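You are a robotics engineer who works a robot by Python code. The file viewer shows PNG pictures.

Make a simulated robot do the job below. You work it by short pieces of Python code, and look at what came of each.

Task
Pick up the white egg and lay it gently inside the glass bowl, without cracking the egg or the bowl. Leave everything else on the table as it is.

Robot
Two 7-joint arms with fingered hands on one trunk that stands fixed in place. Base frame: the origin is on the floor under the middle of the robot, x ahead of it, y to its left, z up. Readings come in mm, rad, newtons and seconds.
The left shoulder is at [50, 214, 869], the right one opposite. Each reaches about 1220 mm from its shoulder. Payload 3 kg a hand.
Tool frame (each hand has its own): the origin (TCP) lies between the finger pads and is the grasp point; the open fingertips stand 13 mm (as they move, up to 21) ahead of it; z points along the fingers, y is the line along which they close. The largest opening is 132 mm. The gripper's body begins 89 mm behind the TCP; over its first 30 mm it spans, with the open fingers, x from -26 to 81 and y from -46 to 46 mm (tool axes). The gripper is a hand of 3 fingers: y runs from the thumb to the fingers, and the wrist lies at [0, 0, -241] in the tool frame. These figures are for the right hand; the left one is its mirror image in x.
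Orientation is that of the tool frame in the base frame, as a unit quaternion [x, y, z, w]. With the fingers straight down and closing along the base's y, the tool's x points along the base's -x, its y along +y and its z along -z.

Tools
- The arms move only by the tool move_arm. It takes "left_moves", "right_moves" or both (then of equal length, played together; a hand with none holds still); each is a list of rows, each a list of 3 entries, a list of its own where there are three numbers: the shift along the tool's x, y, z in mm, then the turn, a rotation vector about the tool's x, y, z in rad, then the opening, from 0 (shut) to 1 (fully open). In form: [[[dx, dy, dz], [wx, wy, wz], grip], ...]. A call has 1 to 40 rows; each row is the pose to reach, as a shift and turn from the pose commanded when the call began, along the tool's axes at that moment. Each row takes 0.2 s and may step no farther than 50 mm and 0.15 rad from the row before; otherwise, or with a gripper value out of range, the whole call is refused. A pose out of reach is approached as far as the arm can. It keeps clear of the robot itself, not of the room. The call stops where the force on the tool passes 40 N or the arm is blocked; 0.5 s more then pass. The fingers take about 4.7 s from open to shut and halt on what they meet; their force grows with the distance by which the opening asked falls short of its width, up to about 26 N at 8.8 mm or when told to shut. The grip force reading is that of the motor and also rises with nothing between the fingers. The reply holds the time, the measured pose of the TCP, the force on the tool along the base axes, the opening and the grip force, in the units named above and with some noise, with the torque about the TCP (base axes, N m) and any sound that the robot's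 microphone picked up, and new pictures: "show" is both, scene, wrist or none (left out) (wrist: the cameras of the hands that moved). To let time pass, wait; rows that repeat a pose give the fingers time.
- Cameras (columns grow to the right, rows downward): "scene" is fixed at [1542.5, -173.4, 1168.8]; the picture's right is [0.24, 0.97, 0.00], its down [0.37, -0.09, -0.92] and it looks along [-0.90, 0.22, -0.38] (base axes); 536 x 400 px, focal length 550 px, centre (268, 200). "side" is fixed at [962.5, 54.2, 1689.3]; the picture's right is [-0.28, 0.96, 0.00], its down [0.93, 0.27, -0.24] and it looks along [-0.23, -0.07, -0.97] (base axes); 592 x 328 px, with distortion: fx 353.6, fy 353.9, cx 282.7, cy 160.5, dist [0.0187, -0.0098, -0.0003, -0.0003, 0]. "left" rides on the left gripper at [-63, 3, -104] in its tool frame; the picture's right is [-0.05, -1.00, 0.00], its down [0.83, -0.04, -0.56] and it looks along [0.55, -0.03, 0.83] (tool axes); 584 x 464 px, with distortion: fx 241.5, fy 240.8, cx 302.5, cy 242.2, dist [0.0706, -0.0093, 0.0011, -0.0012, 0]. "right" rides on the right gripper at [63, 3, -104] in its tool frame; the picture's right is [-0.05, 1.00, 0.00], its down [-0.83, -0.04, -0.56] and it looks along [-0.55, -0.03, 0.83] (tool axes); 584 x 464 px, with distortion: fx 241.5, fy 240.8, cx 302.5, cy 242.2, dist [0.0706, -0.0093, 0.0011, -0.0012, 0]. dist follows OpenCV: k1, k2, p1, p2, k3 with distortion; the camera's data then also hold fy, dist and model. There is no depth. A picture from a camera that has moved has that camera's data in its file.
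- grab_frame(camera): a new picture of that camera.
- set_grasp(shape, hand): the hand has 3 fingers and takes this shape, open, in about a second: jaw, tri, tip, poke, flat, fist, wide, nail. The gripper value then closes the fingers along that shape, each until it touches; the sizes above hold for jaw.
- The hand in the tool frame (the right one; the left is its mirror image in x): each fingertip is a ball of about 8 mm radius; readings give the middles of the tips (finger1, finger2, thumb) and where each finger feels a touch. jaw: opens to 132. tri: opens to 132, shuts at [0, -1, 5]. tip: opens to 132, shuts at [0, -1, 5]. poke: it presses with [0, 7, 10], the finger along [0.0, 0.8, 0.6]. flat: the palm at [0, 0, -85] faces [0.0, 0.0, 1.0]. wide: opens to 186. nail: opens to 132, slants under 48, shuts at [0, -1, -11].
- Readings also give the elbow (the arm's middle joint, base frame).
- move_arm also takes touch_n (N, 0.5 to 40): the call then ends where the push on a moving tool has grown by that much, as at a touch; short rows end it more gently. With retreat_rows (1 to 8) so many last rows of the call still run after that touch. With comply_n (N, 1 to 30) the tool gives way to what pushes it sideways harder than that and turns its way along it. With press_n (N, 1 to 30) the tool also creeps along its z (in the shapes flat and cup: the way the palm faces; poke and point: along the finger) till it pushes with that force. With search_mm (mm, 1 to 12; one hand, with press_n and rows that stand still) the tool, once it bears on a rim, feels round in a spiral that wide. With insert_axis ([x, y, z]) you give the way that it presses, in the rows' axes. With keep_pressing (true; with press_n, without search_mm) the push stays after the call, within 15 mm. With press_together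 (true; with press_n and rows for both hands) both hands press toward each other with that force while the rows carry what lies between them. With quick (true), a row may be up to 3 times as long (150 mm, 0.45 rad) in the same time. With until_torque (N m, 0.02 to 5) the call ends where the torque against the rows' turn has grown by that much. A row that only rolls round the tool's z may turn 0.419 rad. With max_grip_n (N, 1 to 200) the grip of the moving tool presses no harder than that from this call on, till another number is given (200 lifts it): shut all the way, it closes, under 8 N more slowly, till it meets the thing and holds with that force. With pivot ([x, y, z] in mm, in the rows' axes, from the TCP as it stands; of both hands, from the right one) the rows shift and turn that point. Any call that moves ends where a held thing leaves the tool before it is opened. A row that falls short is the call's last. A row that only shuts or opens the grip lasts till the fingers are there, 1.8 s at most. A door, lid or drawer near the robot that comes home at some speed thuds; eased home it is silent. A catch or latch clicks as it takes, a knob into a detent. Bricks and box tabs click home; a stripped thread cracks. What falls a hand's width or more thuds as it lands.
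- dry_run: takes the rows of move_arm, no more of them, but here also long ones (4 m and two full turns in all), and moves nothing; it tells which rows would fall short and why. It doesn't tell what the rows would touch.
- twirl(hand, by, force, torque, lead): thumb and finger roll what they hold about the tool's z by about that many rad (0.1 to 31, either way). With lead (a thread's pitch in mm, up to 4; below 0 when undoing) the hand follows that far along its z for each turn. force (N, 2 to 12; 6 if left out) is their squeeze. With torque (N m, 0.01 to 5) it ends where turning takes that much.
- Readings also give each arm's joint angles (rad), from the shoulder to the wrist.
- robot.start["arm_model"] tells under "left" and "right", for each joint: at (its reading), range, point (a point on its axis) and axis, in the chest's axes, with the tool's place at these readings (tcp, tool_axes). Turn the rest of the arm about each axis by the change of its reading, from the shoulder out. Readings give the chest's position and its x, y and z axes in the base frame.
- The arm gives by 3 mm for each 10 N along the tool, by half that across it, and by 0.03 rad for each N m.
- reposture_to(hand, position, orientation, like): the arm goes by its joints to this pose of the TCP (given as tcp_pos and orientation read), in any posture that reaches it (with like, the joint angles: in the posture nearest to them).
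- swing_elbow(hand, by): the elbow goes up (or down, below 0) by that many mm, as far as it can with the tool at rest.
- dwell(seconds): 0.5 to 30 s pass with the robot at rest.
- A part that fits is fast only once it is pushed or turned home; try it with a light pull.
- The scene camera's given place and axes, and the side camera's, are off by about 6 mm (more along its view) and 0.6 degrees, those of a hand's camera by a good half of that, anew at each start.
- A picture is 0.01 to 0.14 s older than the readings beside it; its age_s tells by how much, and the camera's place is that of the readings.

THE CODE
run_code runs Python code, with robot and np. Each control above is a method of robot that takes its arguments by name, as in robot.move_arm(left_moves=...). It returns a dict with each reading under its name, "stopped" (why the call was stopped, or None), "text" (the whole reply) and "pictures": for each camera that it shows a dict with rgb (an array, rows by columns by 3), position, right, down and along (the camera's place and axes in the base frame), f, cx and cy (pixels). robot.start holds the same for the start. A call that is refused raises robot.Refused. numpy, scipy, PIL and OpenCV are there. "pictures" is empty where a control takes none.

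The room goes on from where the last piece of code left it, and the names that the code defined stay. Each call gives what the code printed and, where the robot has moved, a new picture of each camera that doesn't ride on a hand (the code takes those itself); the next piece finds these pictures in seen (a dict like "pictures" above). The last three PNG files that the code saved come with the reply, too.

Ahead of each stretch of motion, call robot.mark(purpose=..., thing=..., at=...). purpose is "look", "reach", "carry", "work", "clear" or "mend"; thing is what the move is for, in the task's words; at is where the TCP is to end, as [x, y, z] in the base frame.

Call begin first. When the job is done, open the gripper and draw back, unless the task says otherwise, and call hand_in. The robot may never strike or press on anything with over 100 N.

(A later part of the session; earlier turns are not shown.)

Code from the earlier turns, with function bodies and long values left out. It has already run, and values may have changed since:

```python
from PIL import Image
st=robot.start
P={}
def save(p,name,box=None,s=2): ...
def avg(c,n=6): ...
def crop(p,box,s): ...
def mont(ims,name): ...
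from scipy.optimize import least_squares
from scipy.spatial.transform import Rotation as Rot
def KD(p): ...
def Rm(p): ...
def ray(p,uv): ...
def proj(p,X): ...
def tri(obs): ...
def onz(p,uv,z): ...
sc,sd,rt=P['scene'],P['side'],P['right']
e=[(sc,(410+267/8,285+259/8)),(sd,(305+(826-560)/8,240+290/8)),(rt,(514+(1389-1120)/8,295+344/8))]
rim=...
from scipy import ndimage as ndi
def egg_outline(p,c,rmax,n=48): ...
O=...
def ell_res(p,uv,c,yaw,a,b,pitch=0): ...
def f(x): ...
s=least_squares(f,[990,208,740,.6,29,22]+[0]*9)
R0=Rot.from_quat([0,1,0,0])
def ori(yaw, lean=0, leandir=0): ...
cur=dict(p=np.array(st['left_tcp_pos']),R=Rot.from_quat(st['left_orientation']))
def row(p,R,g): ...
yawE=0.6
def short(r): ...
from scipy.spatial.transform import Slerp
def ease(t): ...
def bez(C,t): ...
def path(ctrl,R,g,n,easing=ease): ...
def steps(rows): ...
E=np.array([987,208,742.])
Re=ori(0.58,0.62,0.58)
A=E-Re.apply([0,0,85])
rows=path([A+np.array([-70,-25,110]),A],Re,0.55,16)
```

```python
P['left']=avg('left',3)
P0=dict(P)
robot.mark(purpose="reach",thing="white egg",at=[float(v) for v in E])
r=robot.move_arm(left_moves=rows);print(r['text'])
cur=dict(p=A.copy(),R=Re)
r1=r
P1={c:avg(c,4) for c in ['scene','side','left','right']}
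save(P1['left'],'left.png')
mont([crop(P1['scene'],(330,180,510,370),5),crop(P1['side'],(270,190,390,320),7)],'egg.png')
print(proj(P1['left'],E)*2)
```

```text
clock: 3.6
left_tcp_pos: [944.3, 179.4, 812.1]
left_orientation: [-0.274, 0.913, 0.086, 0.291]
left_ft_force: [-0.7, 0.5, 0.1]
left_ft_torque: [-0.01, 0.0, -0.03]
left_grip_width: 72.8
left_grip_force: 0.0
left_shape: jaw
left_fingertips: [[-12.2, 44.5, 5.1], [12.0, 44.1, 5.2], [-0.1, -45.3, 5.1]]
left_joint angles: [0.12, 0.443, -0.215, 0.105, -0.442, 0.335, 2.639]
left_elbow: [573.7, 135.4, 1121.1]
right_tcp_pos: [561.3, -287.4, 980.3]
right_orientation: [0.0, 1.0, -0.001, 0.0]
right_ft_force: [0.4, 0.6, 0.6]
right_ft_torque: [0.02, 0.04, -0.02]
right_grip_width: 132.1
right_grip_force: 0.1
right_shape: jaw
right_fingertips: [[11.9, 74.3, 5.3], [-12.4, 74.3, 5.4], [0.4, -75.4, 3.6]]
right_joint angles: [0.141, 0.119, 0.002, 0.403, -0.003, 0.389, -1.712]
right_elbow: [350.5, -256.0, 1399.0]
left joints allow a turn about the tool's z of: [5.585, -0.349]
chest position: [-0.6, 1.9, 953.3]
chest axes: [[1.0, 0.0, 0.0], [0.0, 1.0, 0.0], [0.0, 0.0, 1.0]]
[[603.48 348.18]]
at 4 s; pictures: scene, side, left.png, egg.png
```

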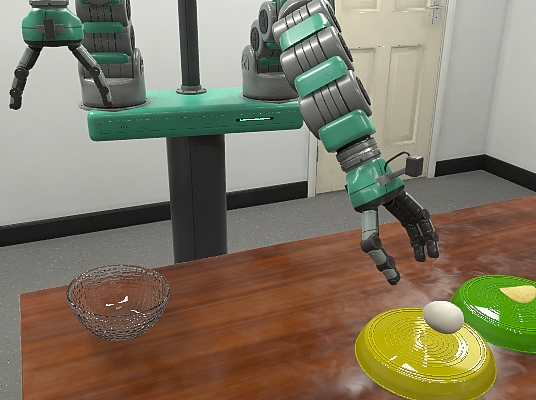

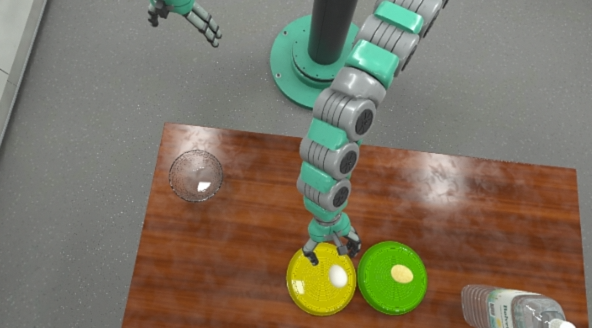

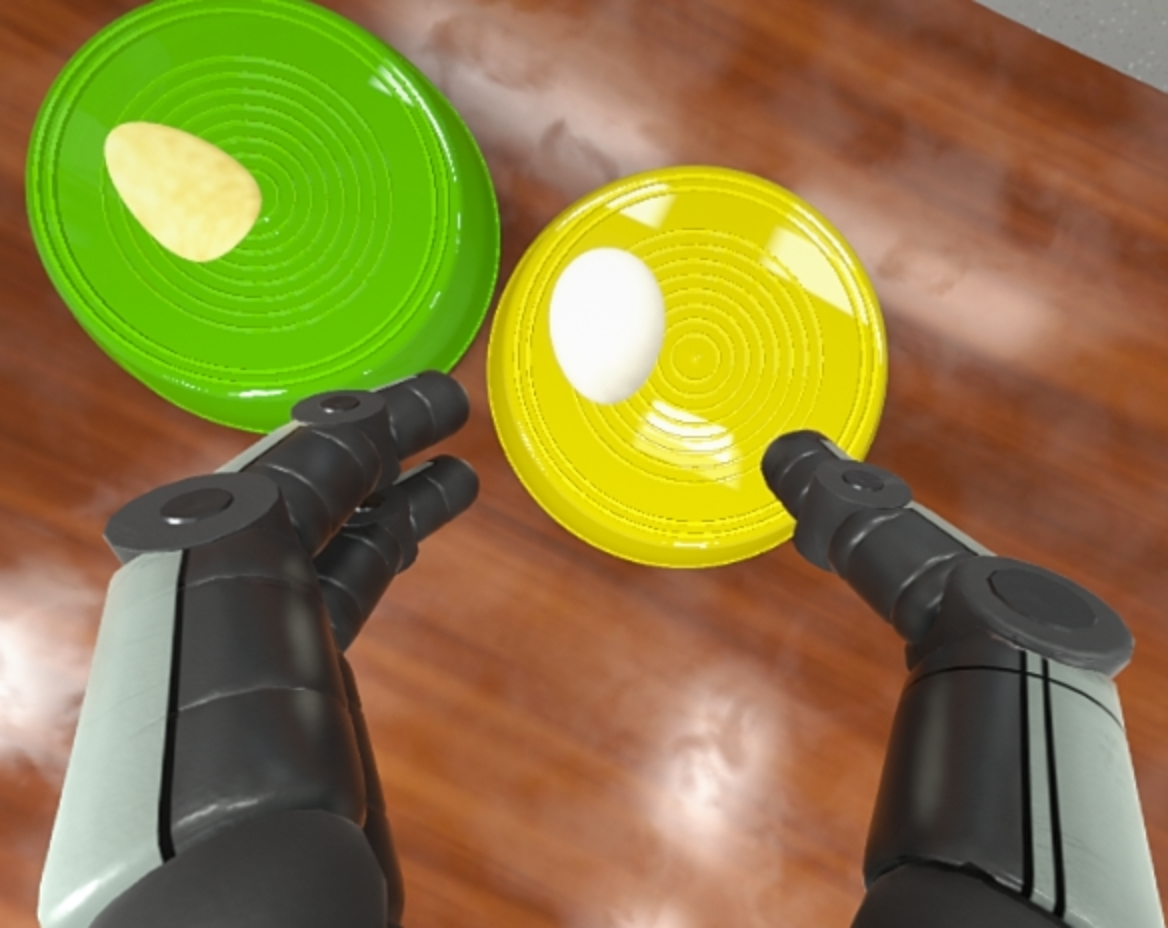

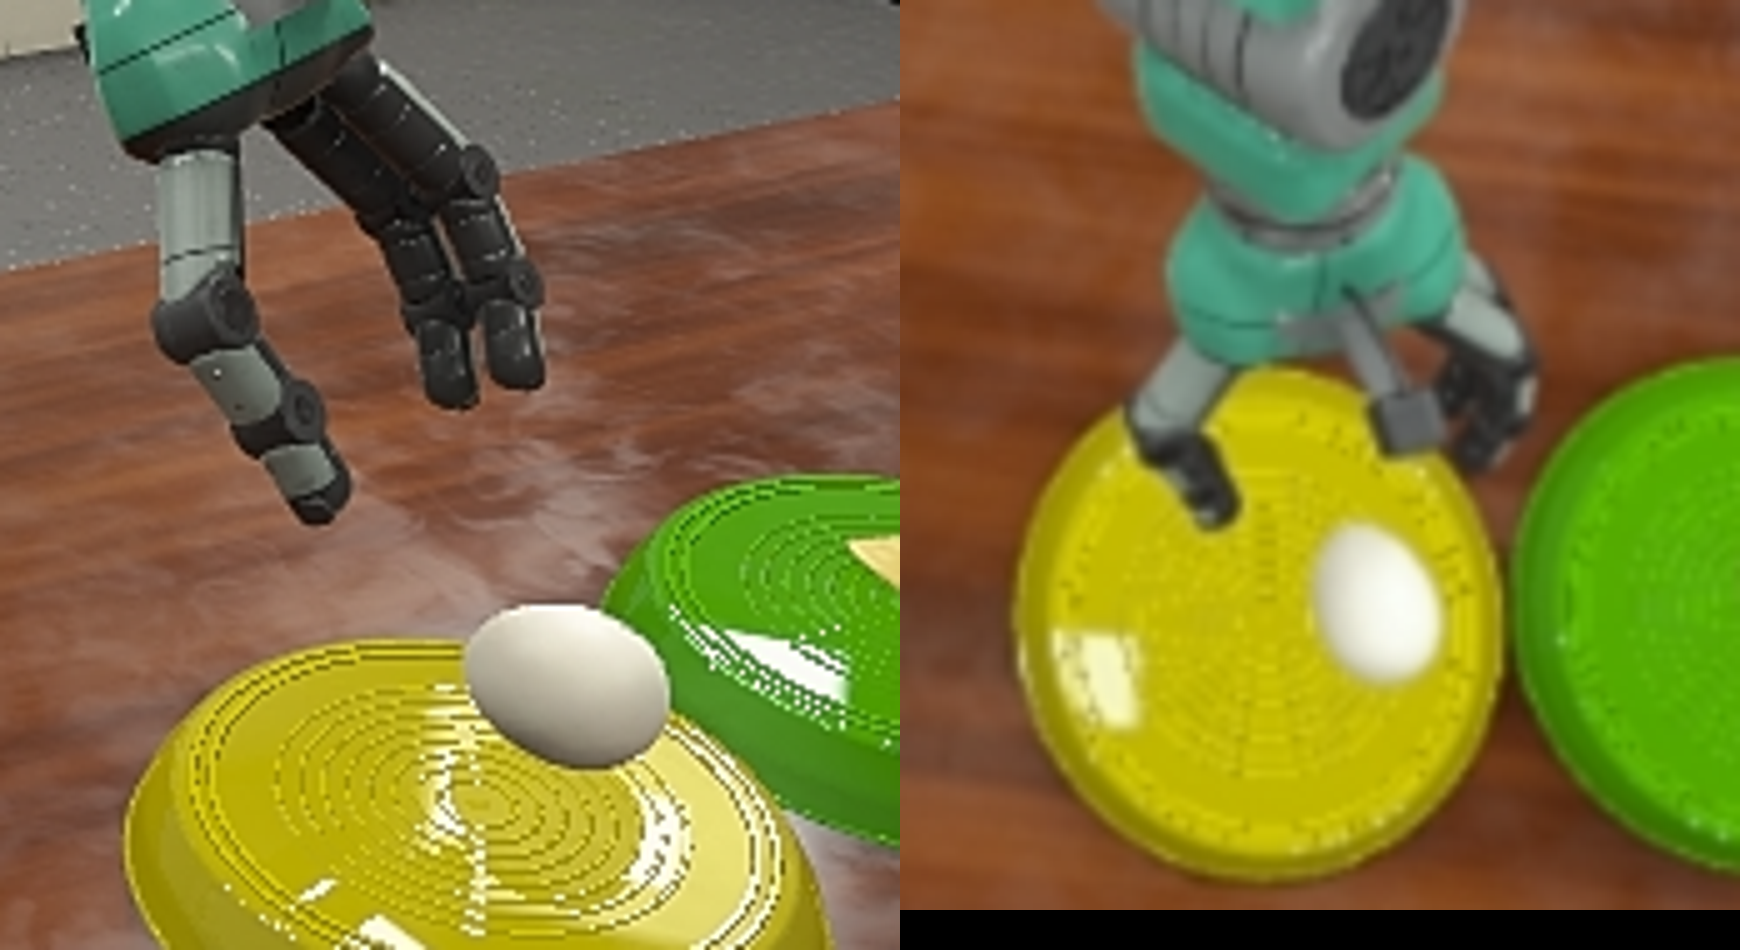

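```python
from PIL import ImageDraw
def tips(r,h):
    return np.array(r[h+'_tcp_pos'])+Rot.from_quat(r[h+'_orientation']).apply(r[h+'_fingertips'])
def ov(p,X,half=16,s=10,rad=8):
    uv=proj(p,X)[0];x0,y0=int(uv[0])-half,int(uv[1])-half
    im=crop(p,(x0,y0,x0+2*half,y0+2*half),s);d=ImageDraw.Draw(im)
    v=X-p['position'];v/=np.linalg.norm(v);a=np.cross(v,[0.3,0.1,1]);a/=np.linalg.norm(a);b=np.cross(v,a)
    q=(proj(p,[X+rad*(a*np.cos(t)+b*np.sin(t)) for t in np.linspace(0,2*np.pi,40)])-(x0,y0))*s
    d.line([tuple(k) for k in q],fill=(0,255,255))
    return im
def grid(rowsims,name):
    W=max(sum(i.width for i in r) for r in rowsims);H=sum(r[0].height for r in rowsims)
    o=Image.new('RGB',(W,H));y=0
    for r in rowsims:
        x=0
        for i in r:o.paste(i,(x,y));x+=i.width
        y+=r[0].height
    o.save(name)
T1=tips(r1,'left');T0=tips(st,'left');TR=tips(st,'right')
def sheet(P0,P1):
  grid([[ov(P1['scene'],X,12,12) for X in T1]+[ov(P1['side'],X,12,12) for X in T1],
      [ov(P0['scene'],X,12,12) for X in T0]+[ov(P0['side'],X,12,12) for X in T0],
      [ov(P0['scene'],X,12,12) for X in TR]+[ov(P0['side'],X,12,12) for X in TR],
      [ov(P1['left'],X,36,4) for X in T1]+[ov(P0['right'],X,36,4) for X in TR]],'tips.png')
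sheet(P0,P1)
```

```text
at 4 s; pictures: tips.png
```

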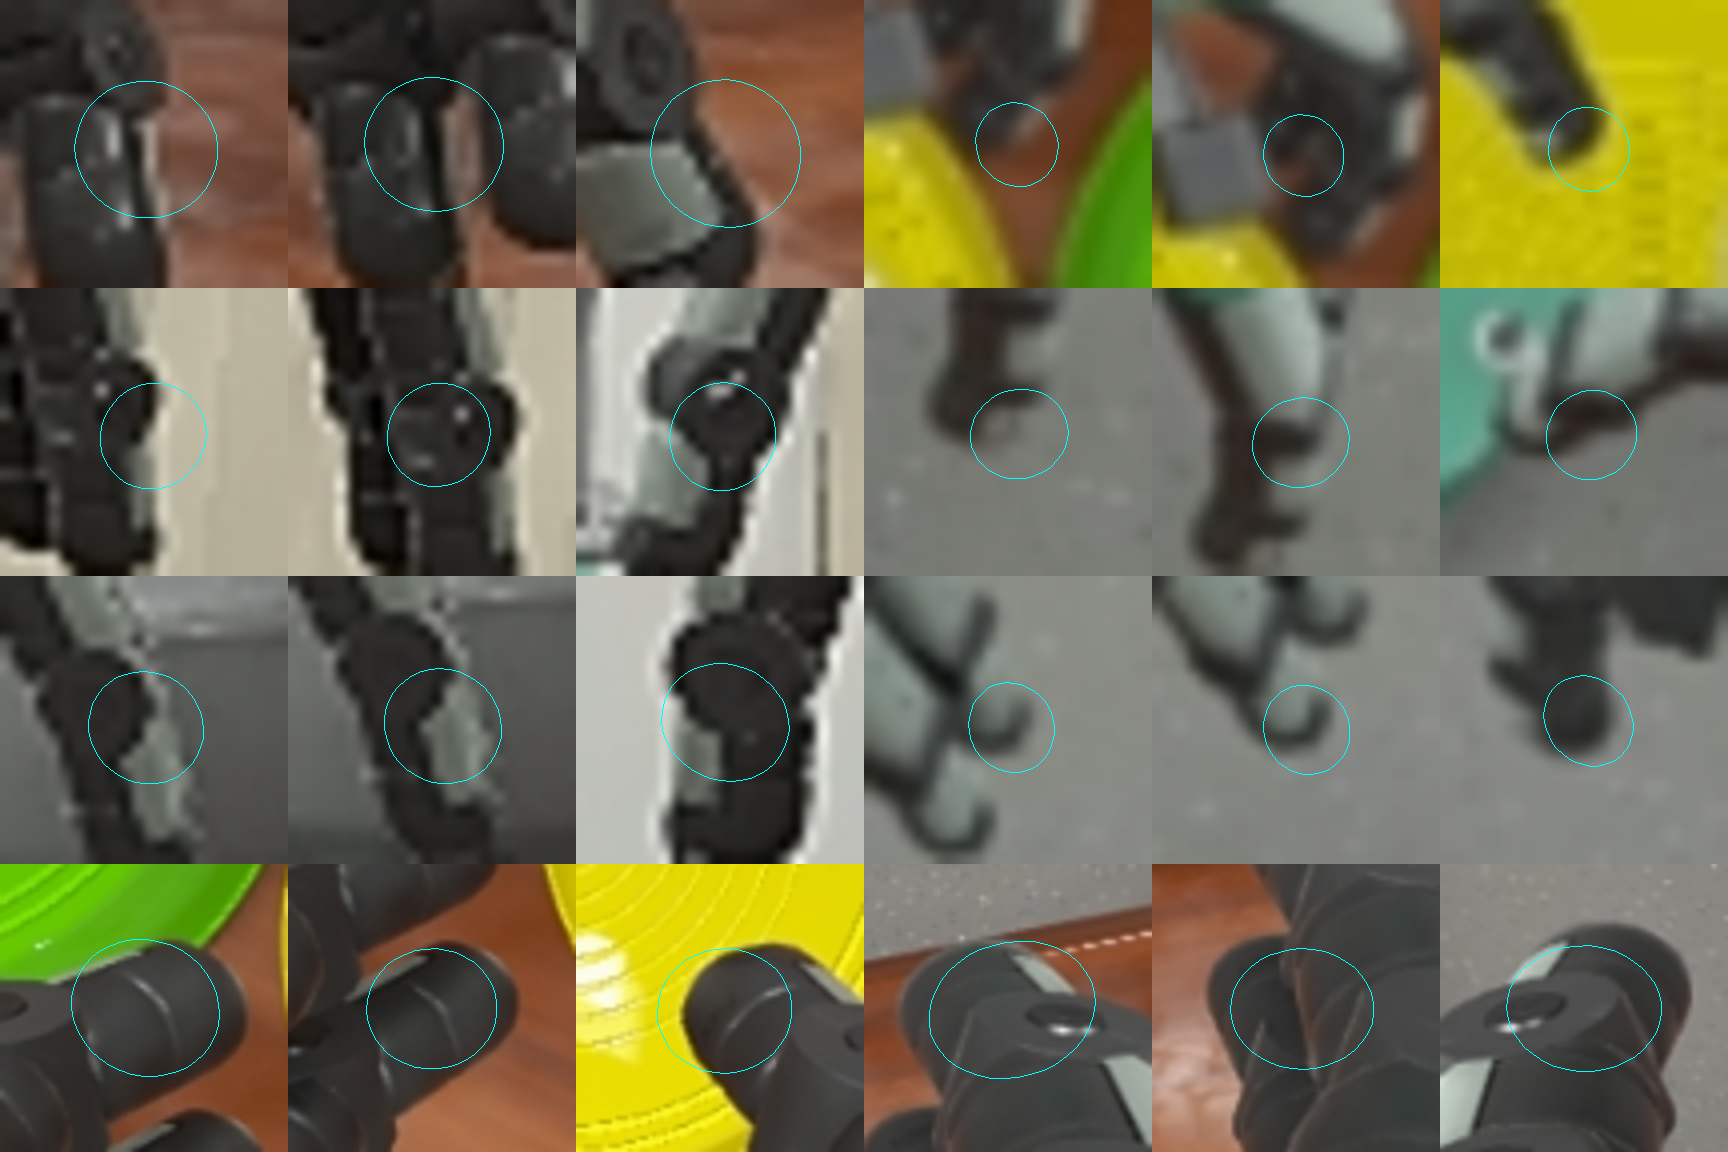

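```python
known=[]
def K_(cam,p,X,off,s): known.append((cam,p,X,proj(p,X)[0]+off,s))
K_('scene',sc,T1[0],(-4,6.3),.8);K_('scene',sc,T1[1],(-3.3,6.5),.8);known.append(('scene',sc,T1[2],np.array([393.2,278]),.8))
K_('scene',sc,T0[0],(-3.8,7),.8);K_('scene',sc,T0[2],(-4.2,7.7),.8);K_('scene',sc,TR[2],(1,7.3),.8);K_('scene',sc,TR[1],(-.3,7.4),.8)
for X,o in [(T1[0],(-2.1,-2.4)),(T1[2],(-2,-1.8)),(T0[0],(-3.9,-2.7)),(T0[2],(-3.8,-1.9)),(TR[0],(-1.5,-1.3)),(TR[1],(-1.4,-1.7)),(TR[2],(-1.3,-.7))]:K_('side',sd,X,o,.7)
for X,o in zip(T1,[(6.3,-.5),(5,-.8),(6.2,-.8)]):K_('left',P1['left'],X,o,2)
for X,o in zip(TR,[(-7.5,-.5),(-5.5,-3),(7,-5)]):K_('right',rt,X,o,2.5)
cams=['scene','side','left','right']
def adj(p,d):
    q=dict(p);M=Rm(p);q['position']=p['position']+d[:3]@M
    M=Rot.from_rotvec(d[3:]/100).as_matrix()@M
    q['right'],q['down'],q['along']=M;return q
lf=P1['left']
OL=egg_outline(lf,(303.5,162.5),50)
eggobs=[('scene',sc,O['scene']),('side',sd,O['side']),('right',rt,O['right']),('left',lf,OL)]
ties=[[('scene',sc,(60/3,882/3)),('side',sd,(495/3,368/3)),('right',rt,(517/2,446/2))],
 [('scene',sc,(410+130/8,285+447/8)),('left',lf,(695/2,357/2)),('side',sd,(305+(697-560)/8,240+312/8))]]
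def f(x):
    D={c:x[6*i:6*i+6] for i,c in enumerate(cams)};r=[]
    for c in cams:
        k=1 if c in('scene','side') else .6
        r.append(D[c]/(k*np.array([5,5,9,.8,.8,.8])))
    for c,p,X,uv,s in known: r.append((proj(adj(p,D[c]),X)[0]-uv)/s)
    y=x[24:]
    for c,p,uv in eggobs: r.append(ell_res(adj(p,D[c]),uv,y[:3],*y[3:6])/({'side':1.5,'right':1.5}.get(c,.7))*np.sqrt(10/len(uv)))
    for k in rim: r.append((np.linalg.norm(onz(adj(P0[k],D[k]),rim[k],y[8])[:,:2]-y[6:8],axis=1)-y[9])/2.5)
    for i,t in enumerate(ties):
        for c,p,uv in t: r.append((proj(adj(p,D[c]),y[10+3*i:13+3*i])[0]-uv)/.8)
    return np.concatenate(r)
s=least_squares(f,np.r_[np.zeros(24),987,208,742,.58,28,22,846,-218,760,70,710,-378,694,985,160,720])
D={c:s.x[6*i:6*i+6] for i,c in enumerate(cams)};print(D);y=s.x[24:]
sig=np.sqrt(np.diag(np.linalg.inv(s.jac.T@s.jac)))[24:]
print('egg',y[:6],sig[:6]);print('bowl',y[6:10],sig[6:10]);print('corner',y[10:13],'plate',y[13:],np.std(s.fun),np.abs(s.fun).max())
C0={c:adj(P0[c],D[c]) for c in cams};C1={c:adj(P1[c],D[c]) for c in cams}
sheet(C0,C1)
W=onz(C1['left'],OL,y[2]);ax=np.array([np.cos(y[3]),np.sin(y[3]),0]);ay=np.array([-ax[1],ax[0],0])
print(np.c_[(W-y[:3])@ax,(W-y[:3])@ay][::2].T)
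```

```text
{'scene': array([-3.09, -6.59, -9.34, -0.49, -0.7 ,  0.22]), 'side': array([ 1.  ,  4.63, -5.89,  0.  , -0.43, -0.3 ]), 'left': array([-2.78,  0.14,  0.53, -0.14,  0.14,  0.08]), 'right': array([ 0.28,  2.07, -5.36, -0.14,  0.04,  0.69])}
egg [991.43 213.52 746.87   0.6   28.24  22.03] [0.61 0.55 0.85 0.05 0.4  0.24]
bowl [ 844.51 -215.6   766.59   71.05] [1.04 0.85 0.95 0.47]
corner [ 709.9  -375.36  700.13] plate [1009.52  179.33  726.04] 0.7093441635200491 3.1737026806619895
[[  1.12  -4.67 -10.4  -16.36 -22.43 -27.57 -29.91 -27.95 -23.06 -17.24
  -11.59  -5.89  -0.2    5.69  11.82  18.09  23.88  28.3   30.01  28.83
   24.9   19.3   13.16   7.04]
 [-22.25 -21.68 -20.08 -17.68 -13.88  -8.09  -0.56   7.03  12.92  16.87
   19.63  21.19  22.03  22.11  20.98  18.51  14.19   8.     0.49  -7.09
  -13.5  -18.03 -20.76 -22.05]]
at 4 s; pictures: tips.png
```

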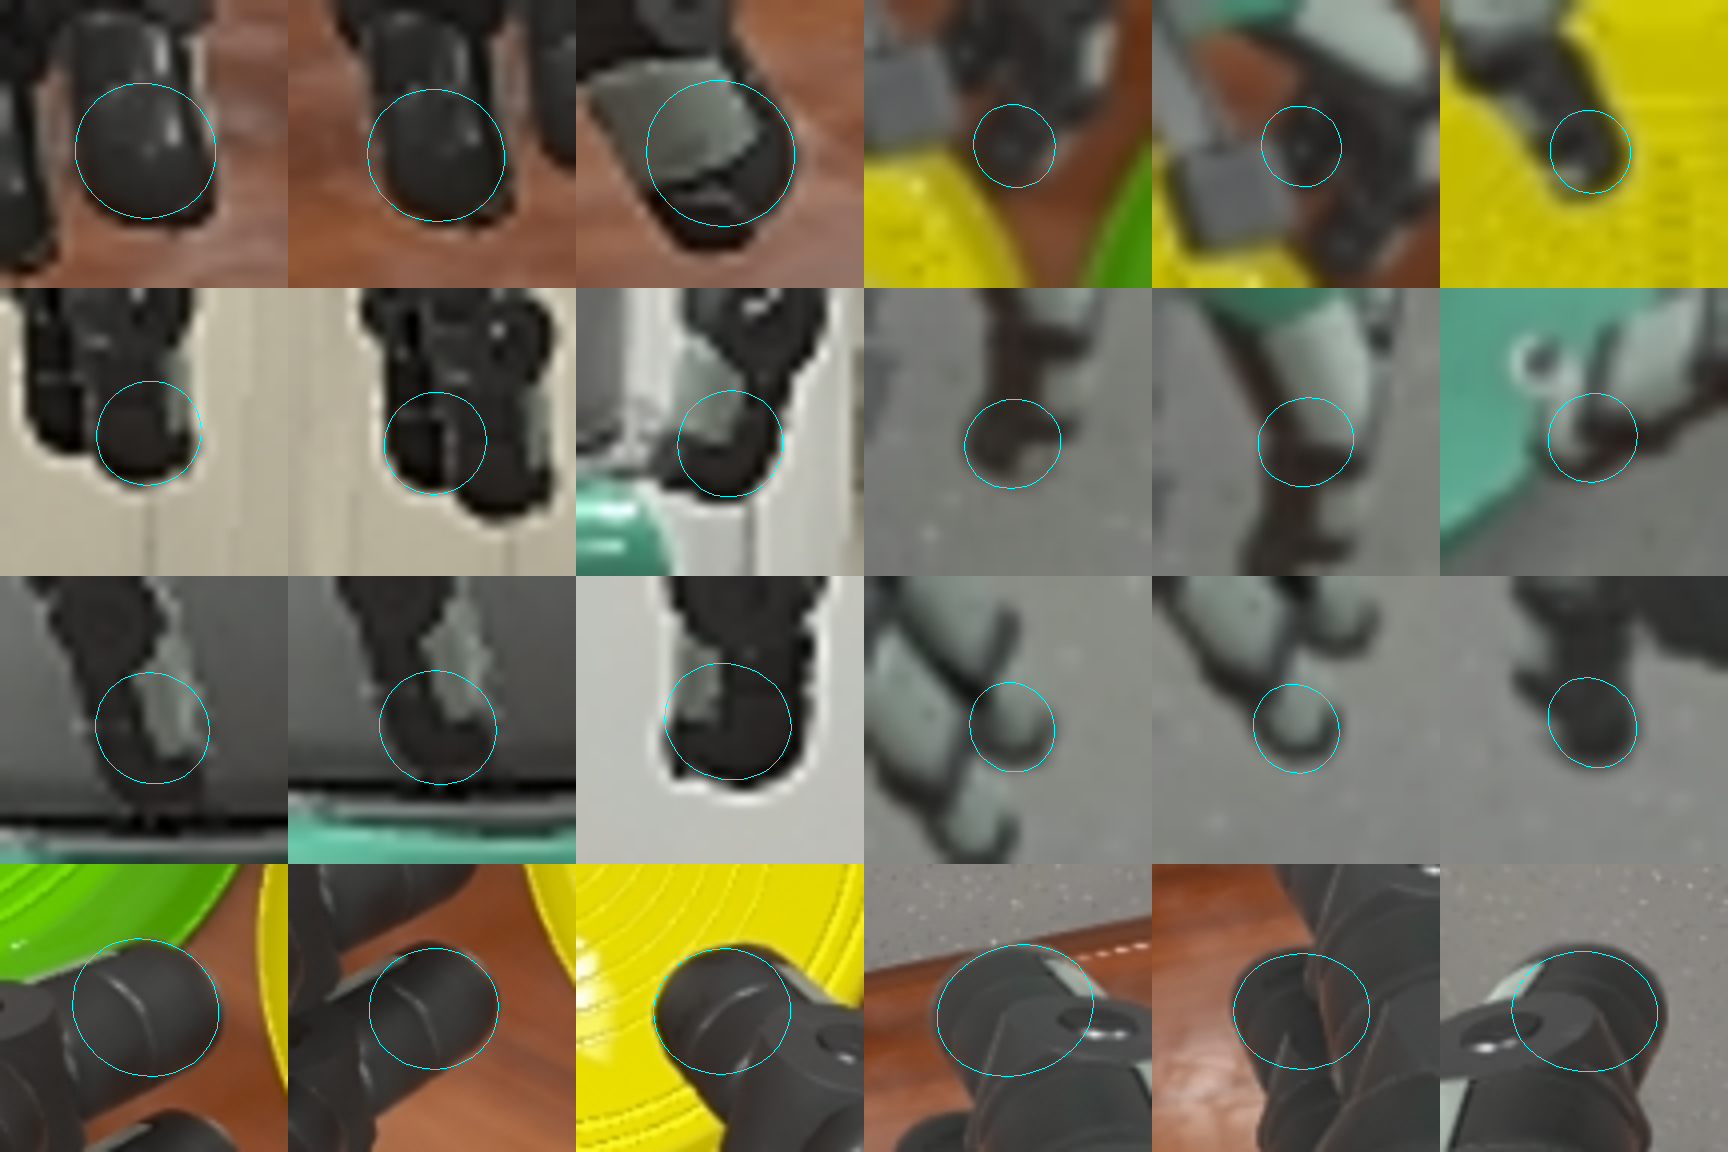

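```python
g=robot.grab_frame(camera='left');print(g['text'][:400]);print(g['pictures']['left']['position'],P1['left']['position'])
Ec=y[:3]+2*ax
G=Ec+np.array([0,0,-2])-Re.apply([0,0,5])
rows=path([G-Re.apply([0,0,45]),G],Re,0.55,8)
print(G,rows[-1],steps(rows),robot.dry_run(left_moves=rows)['text'])
```

```text
taken
[936.  178.3 931.4] [936.  178.3 931.4]
[990.65 213.07 748.94] [[-8.778713889322324, 2.2376817909366413, 82.73726215522387], [0.0, 0.0, 0.0], 0.55] (np.float64(15.494462329930492), np.float64(0.0)) every row is in reach
left fingertips at the last pose, as now bent (base frame): [[977.0, 255.0, 752.0], [960.0, 245.0, 738.0], [1017.0, 175.0, 746.0]]
at 4 s; pictures: scene, side
```

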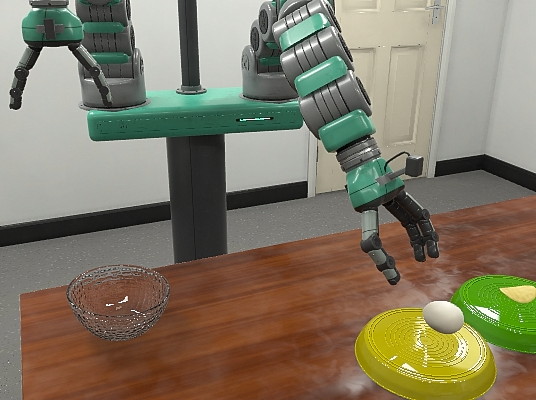

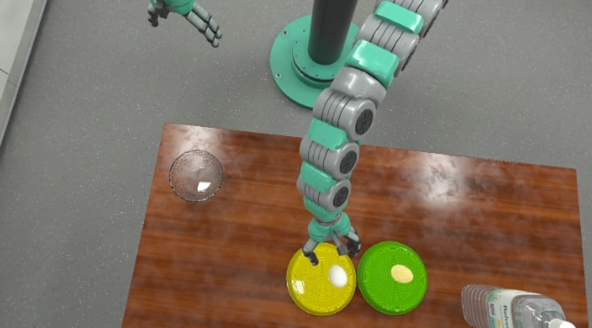

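```python
cur['p']=cur['p']+np.array([-.7,-1.4,.5])
rows=path([G-Re.apply([0,0,45]),G],Re,0.45,8)
robot.mark(purpose="reach",thing="white egg",at=[float(v) for v in G])
r=robot.move_arm(left_moves=rows);cur=dict(p=G.copy(),R=Re)
def show(r): print('\n'.join(l for l in r['text'].split('\n') if not l.startswith(('right','chest'))))
show(r);r2=r
P2={c:adj(avg(c,3),D[c]) for c in ['scene','side','left']}
save(P2['left'],'left.png')
mont([crop(P2['scene'],(380,240,500,370),7),crop(P2['side'],(290,220,380,310),8)],'egg.png')
print(tips(r,'left'),Rot.from_quat(r['left_orientation']).inv().apply(Ec-r['left_tcp_pos']),proj(P2['left'],y[:3])*2)
```

```text
clock: 5.8
left_tcp_pos: [992.2, 213.7, 747.6]
left_orientation: [-0.272, 0.913, 0.085, 0.291]
left_ft_force: [-0.3, -0.3, 0.0]
left_ft_torque: [0.02, -0.08, 0.01]
left_grip_width: 58.7
left_grip_force: 0.1
left_shape: jaw
left_fingertips: [[-12.3, 37.5, 4.6], [11.3, 37.6, 4.9], [-0.2, -38.7, 3.8]]
left_joint angles: [0.044, 0.564, -0.124, -0.035, -0.485, 0.389, 2.442]
left_elbow: [606.2, 153.8, 1012.3]
left joints allow a turn about the tool's z of: [5.411, -0.698]
[[ 982.34  252.05  750.84]
 [ 966.32  241.67  736.95]
 [1015.33  182.57  744.73]] [-0.61  0.32  1.32] [[617.37 459.25]]
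at 6 s; pictures: scene, side, left.png, egg.png
```

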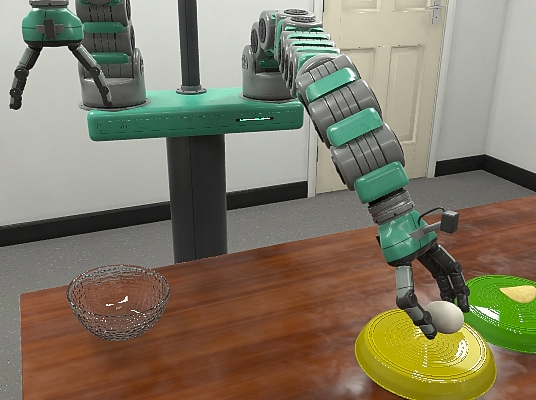

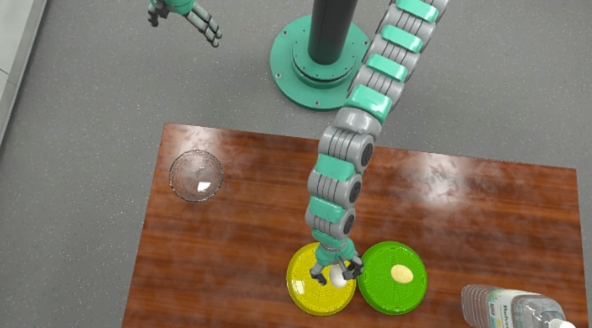

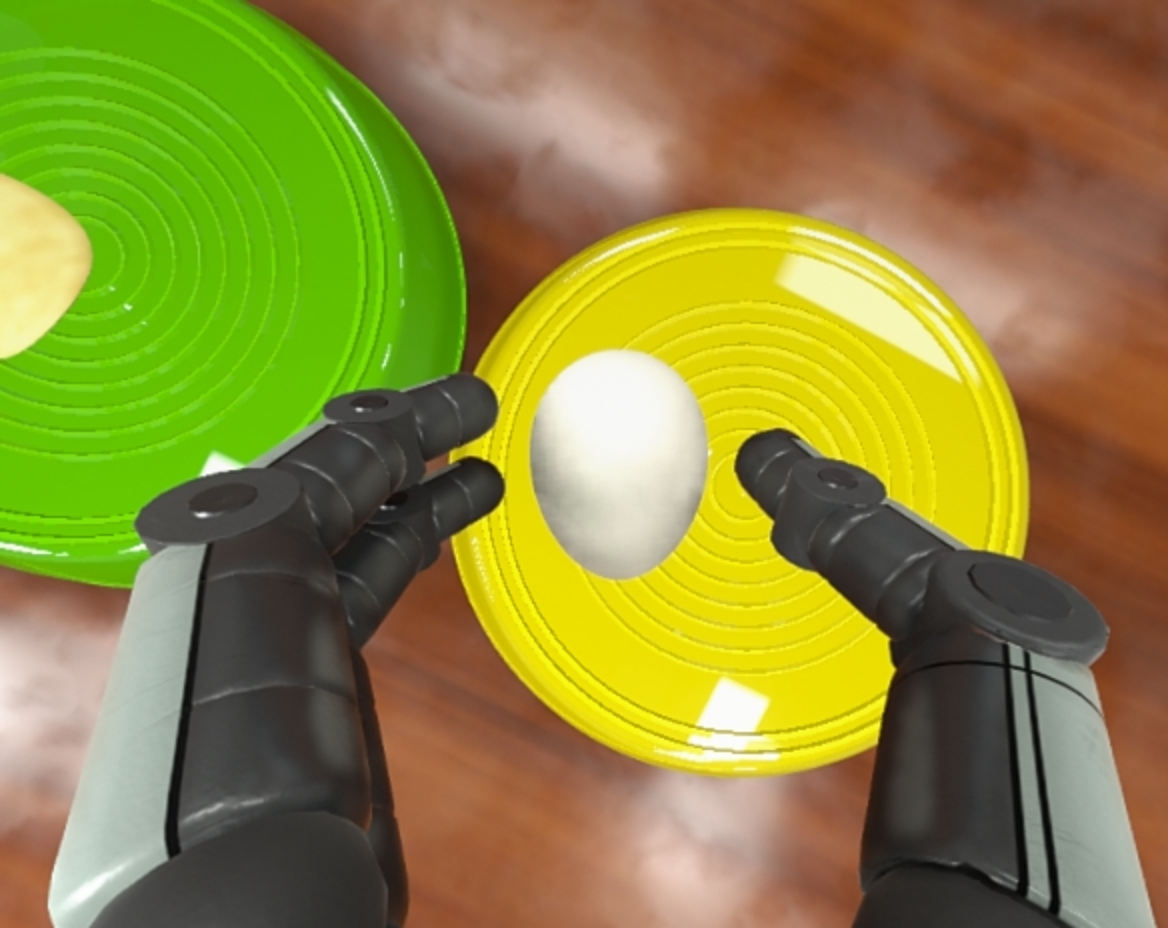

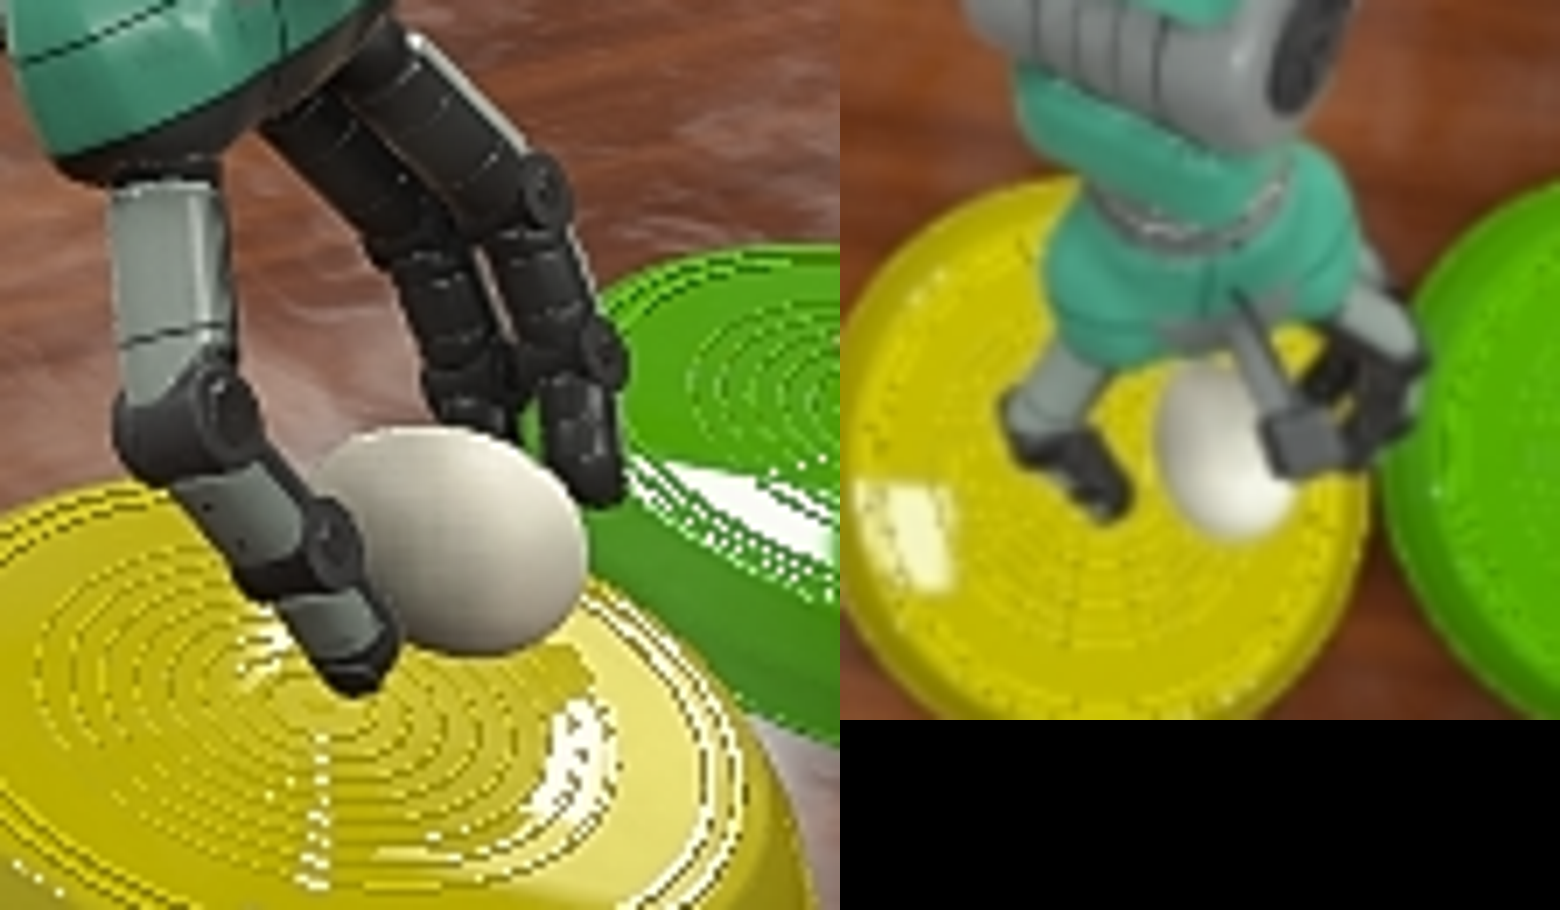

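```python
r=robot.move_arm(left_moves=[[[0,0,0],[0,0,0],0.0]],max_grip_n=4);show(r);r3=r
P3={c:adj(avg(c,2),D[c]) for c in ['scene','side','left']}
save(P3['left'],'left.png')
mont([crop(P3['scene'],(380,240,500,370),7),crop(P3['side'],(290,220,380,310),8)],'egg.png')
```

```text
clock: 7.5
left_tcp_pos: [992.0, 213.9, 747.9]
left_orientation: [-0.272, 0.913, 0.085, 0.291]
left_ft_force: [0.0, -0.4, -0.7]
left_mean force: [0.01, -0.16, 0.09]
left_ft_torque: [0.02, 0.01, 0.0]
left_grip_width: 36.9
left_grip_force: 3.8
left_shape: jaw
left_fingertips: [[-11.7, 26.9, 4.8], [12.6, 25.6, 5.2], [0.7, -27.4, 4.2]]
left_touch: [[-9.9, 19.2, 5.0], [9.5, 19.8, 2.6], [0.0, -19.4, 4.1]]
left_joint angles: [0.047, 0.562, -0.126, -0.031, -0.487, 0.386, 2.447]
left_elbow: [606.2, 154.6, 1014.1]
left joints allow a turn about the tool's z of: [5.411, -0.698]
at 7 s; pictures: scene, side, left.png, egg.png
```

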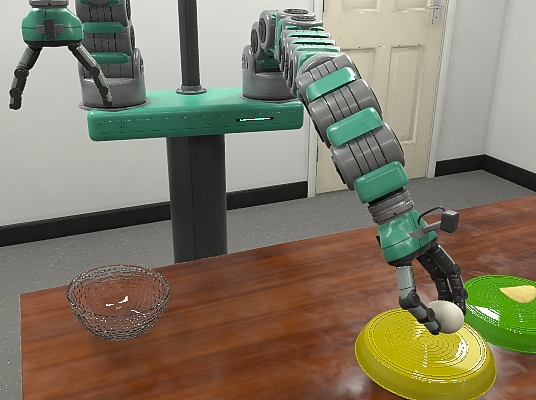

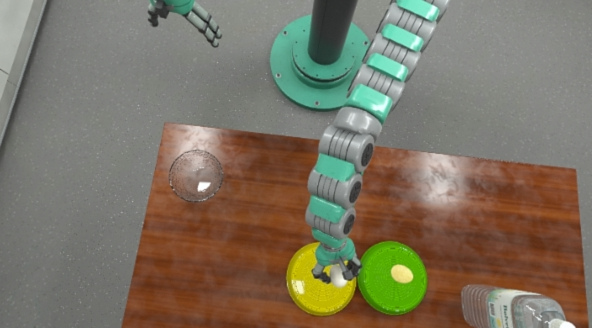

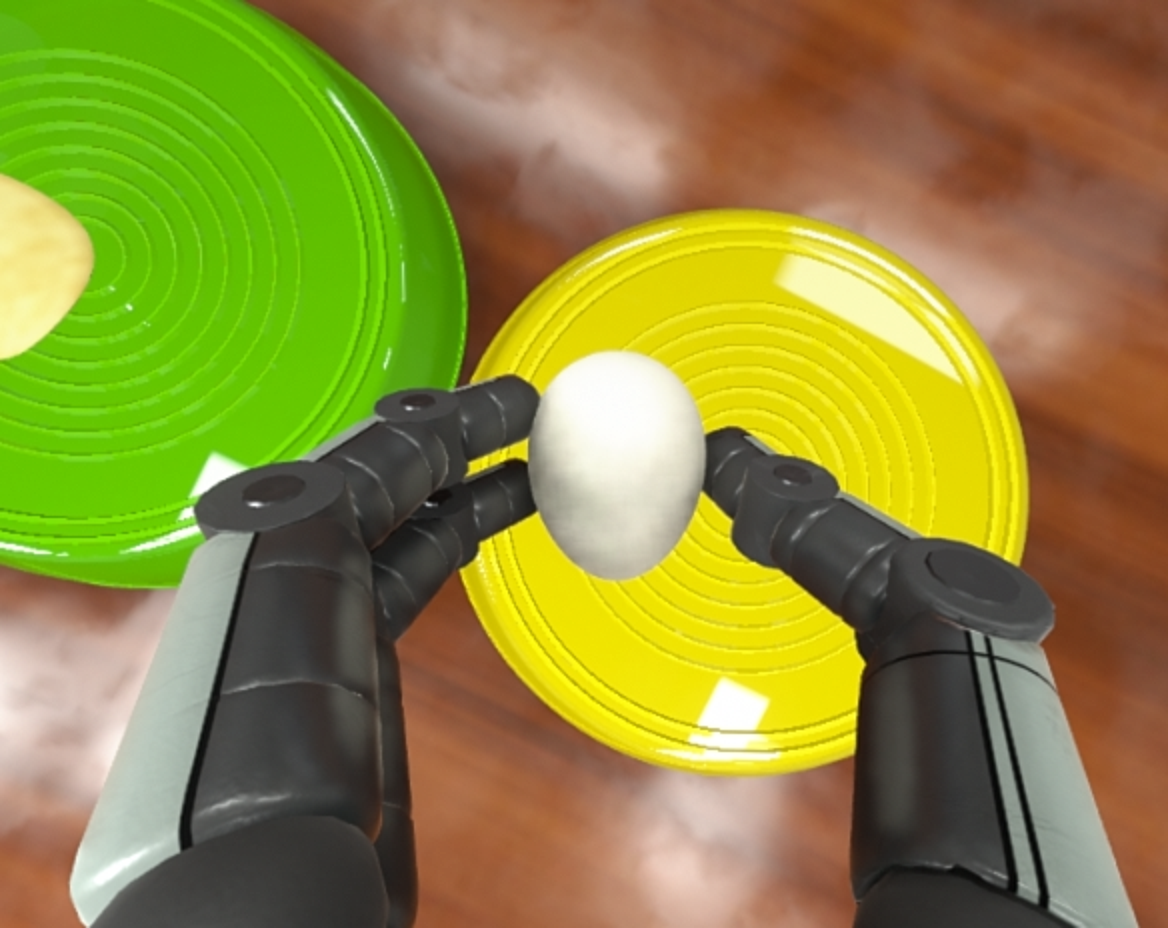

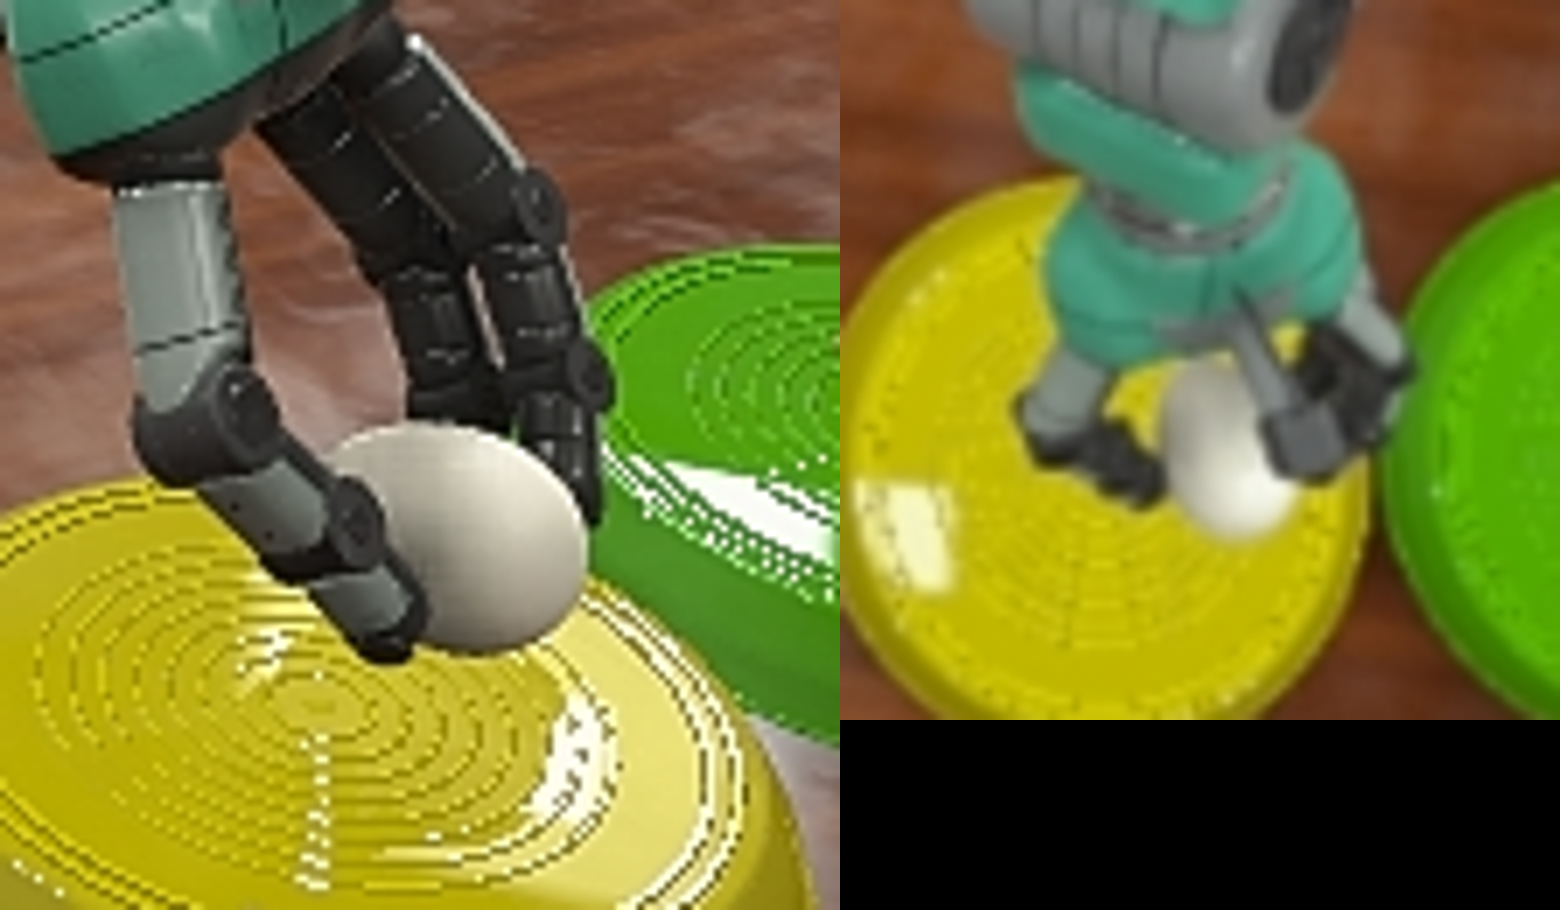

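```python
def totool(r,X): return Rot.from_quat(r['left_orientation']).inv().apply(np.array(X)-r['left_tcp_pos'])
def ontoolx(r,p,uv,x):
    o=totool(r,p['position']);d=Rot.from_quat(r['left_orientation']).inv().apply(ray(p,uv));return o+d*(x-o[0])/d[0]
for rr,PP,L in [(r3,P3,{'f1 pip':((273,492),(541,207)),'f1 dip':((416,403),(596,377)),'th pip':((975,580),(250,415)),'th dip':((790,474),(363,520))}),
                (r2,P2,{'f1 pip':((222,499),(547,192)),'f1 dip':((368,403),(608,354)),'th pip':((1031,594),(230,411)),'th dip':((837,478),(340,541))})]:
    for k,(a,b) in L.items():
        X,res=tri([(PP['left'],np.array(a)/2),(PP['scene'],np.array(b)/7+(380,240))]);print(rr['left_grip_width'],k,totool(rr,X),res)
print('disc edge',ontoolx(r3,P3['left'],np.array((196,512))/2,-22),ontoolx(r3,P3['left'],np.array((350,480))/2,-22),ontoolx(r3,P3['left'],np.array((1054,612))/2,-11),ontoolx(r3,P3['left'],np.array((905,553))/2,-11))
B=y[6:8].copy()
sil=np.array([(75,330),(100,390),(140,455),(190,512),(260,558),(370,577),(470,562),(550,515),(610,450),(655,385),(685,310)])/6+(55,245)
for z in range(700,768,5):
    q=onz(C0['scene'],sil,z);print(z,np.linalg.norm(q[:,:2]-B,axis=1).min().round(1),end=' | ')
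```

```text
36.9 f1 pip [-17.23  52.31 -44.94] [0.0, 0.0]
36.9 f1 dip [-17.06  43.34 -11.23] [0.3, 0.3]
36.9 th pip [ -9.04 -53.43 -47.07] [0.9, 0.9]
36.9 th dip [ -8.31 -34.92 -17.36] [0.6, 0.6]
58.7 f1 pip [-16.69  58.28 -46.52] [0.2, 0.2]
58.7 f1 dip [-17.07  51.91 -13.13] [0.1, 0.1]
58.7 th pip [ -9.93 -58.9  -50.45] [0.8, 0.8]
58.7 th dip [ -8.55 -44.33 -17.87] [0.9, 0.9]
disc edge [-22.    53.24 -56.1 ] [-22.    39.37 -47.94] [-11.   -57.66 -55.94] [-11.   -43.48 -45.17]
700 30.9 | 705 37.6 | 710 44.3 | 715 49.0 | 720 52.3 | 725 55.1 | 730 58.8 | 735 59.8 | 740 61.8 | 745 64.6 | 750 65.3 | 755 66.3 | 760 68.3 | 765 68.6 |
at 7 s; pictures: none, as the robot has not moved
```

```python
def hand_spheres(w):
    t=(w-37)/22;S=[]
    for x in(-12,12):
        J=[(x,50+6*t,-47-1.5*t,9.5),(x,41+8.6*t,-15-2*t,8.5),(x,26.5+11*t,5,8)]
        for a,b in zip(J[:-1],J[1:]): S+=list(np.linspace(a,b,6))
    J=[(0,-53.4-5.5*t,-47-3.4*t,9.5),(0,-35-9.4*t,-17.5,8.5),(0,-27.4-11*t,4,8)]
    for a,b in zip(J[:-1],J[1:]): S+=list(np.linspace(a,b,6))
    return np.array(S)
prof=np.array([(0,704),(20,704.5),(30,707),(40,712.5),(48.5,721.5),(54.5,731),(58.5,741),(61.5,751),(64.5,761),(66,766.6),(71,766.6)])
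def dense(prof): return np.concatenate([np.linspace(a,b,12) for a,b in zip(prof[:-1],prof[1:])])
pd_=dense(prof)
def clear(S,p,R):
    X=p+R.apply(S[:,:3]);q=np.c_[np.linalg.norm(X[:,:2]-B,axis=1),X[:,2]]
    return np.linalg.norm(q[:,None]-pd_[None],axis=2).min(1)-S[:,3]
axT=Re.inv().apply(ax);cT=totool(r3,y[:3]+[0,0,.5])+[0,.7,0]
ES=np.array([np.r_[cT+axT*a,b] for a,b in[(2,22),(8,20.3),(-5,20.8),(-13,15.3)]])
def rest(off,R):
    p=np.r_[B+off-R.apply(cT)[:2],745.]
    for _ in range(6): p[2]-=clear(ES,p,R).min()
    return p
u=np.array([np.cos(-.497),np.sin(-.497)]);v=np.array([-u[1],u[0]])
for dy in [-.4,-.2,0,.2,.4,.7]:
  for s_ in [5,10,15]:
    best=[]
    for l in [-8,-6,-4,-2,0,2,4,6,8]:
        R=ori(-.497+dy,.37,-.497);p=rest(u*s_+v*l,R)
        best.append((round(clear(hand_spheres(48),p,R).min(),1),l,round(clear(hand_spheres(37),p,R).min(),1),p.round(1)))
    print(dy,s_,max(best,key=lambda b:b[0]))
for lean in [.34,.36,.38]:
    Rb=ori(-.497,lean,-.497);p=rest(u*12,Rb)
    print(lean,short(robot.dry_run(left_moves=[row(G+[-15,0,60],Re,0),row(np.r_[p[:2]-u*8,812],Rb,0),row(p,Rb,0)])))
```

```text
-0.4 5 (np.float64(-1.3), 6, np.float64(1.3), array([ 851.7, -213.8,  727. ]))
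-0.4 10 (np.float64(-0.5), 4, np.float64(2.3), array([ 855.2, -217.9,  727.1]))
-0.4 15 (np.float64(-1.0), 2, np.float64(2.3), array([ 858.6, -222.1,  728.4]))
-0.2 5 (np.float64(-1.1), 4, np.float64(1.0), array([ 851. , -215.5,  727. ]))
-0.2 10 (np.float64(0.1), 2, np.float64(2.5), array([ 854.4, -219.7,  727.1]))
-0.2 15 (np.float64(-0.2), 0, np.float64(2.2), array([ 857.9, -223.8,  728.4]))
0 5 (np.float64(-0.7), 0, np.float64(1.9), array([ 849.3, -219. ,  727. ]))
0 10 (np.float64(1.1), 0, np.float64(2.9), array([ 853.7, -221.4,  727.2]))
0 15 (np.float64(0.7), -2, np.float64(1.9), array([ 857.1, -225.5,  728.5]))
0.2 5 (np.float64(0.0), -4, np.float64(2.6), array([ 847.6, -222.4,  727.1]))
0.2 10 (np.float64(1.0), -2, np.float64(3.3), array([ 852.9, -223. ,  727.3]))
0.2 15 (np.float64(1.0), 0, np.float64(3.9), array([ 858.2, -223.6,  728.5]))
0.4 5 (np.float64(0.0), -8, np.float64(2.4), array([ 845.8, -225.8,  727.2]))
0.4 10 (np.float64(0.8), -4, np.float64(2.6), array([ 852.1, -224.6,  727.3]))
0.4 15 (np.float64(1.1), 0, np.float64(3.5), array([ 858.4, -223.5,  728.6]))
0.7 5 (np.float64(-3.9), -8, np.float64(-1.2), array([ 846. , -225.5,  727.6]))
0.7 10 (np.float64(-0.5), -6, np.float64(1.3), array([ 851.3, -226.1,  727.7]))
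0.7 15 (np.float64(0.5), 0, np.float64(2.3), array([ 858.6, -223.2,  728.8]))
0.34 left hand would fall short: row 3 (row 3: the arm can't take that pose from this posture; short by 64.0 mm and 0.0 rad; no clear posture reaches the last pose from here; it does with the tool turned by [0.07, -0.244, 0.07] rad about the base axes)
0.36 every row is in reach
0.38 every row is in reach
at 7 s; pictures: scene, side
```

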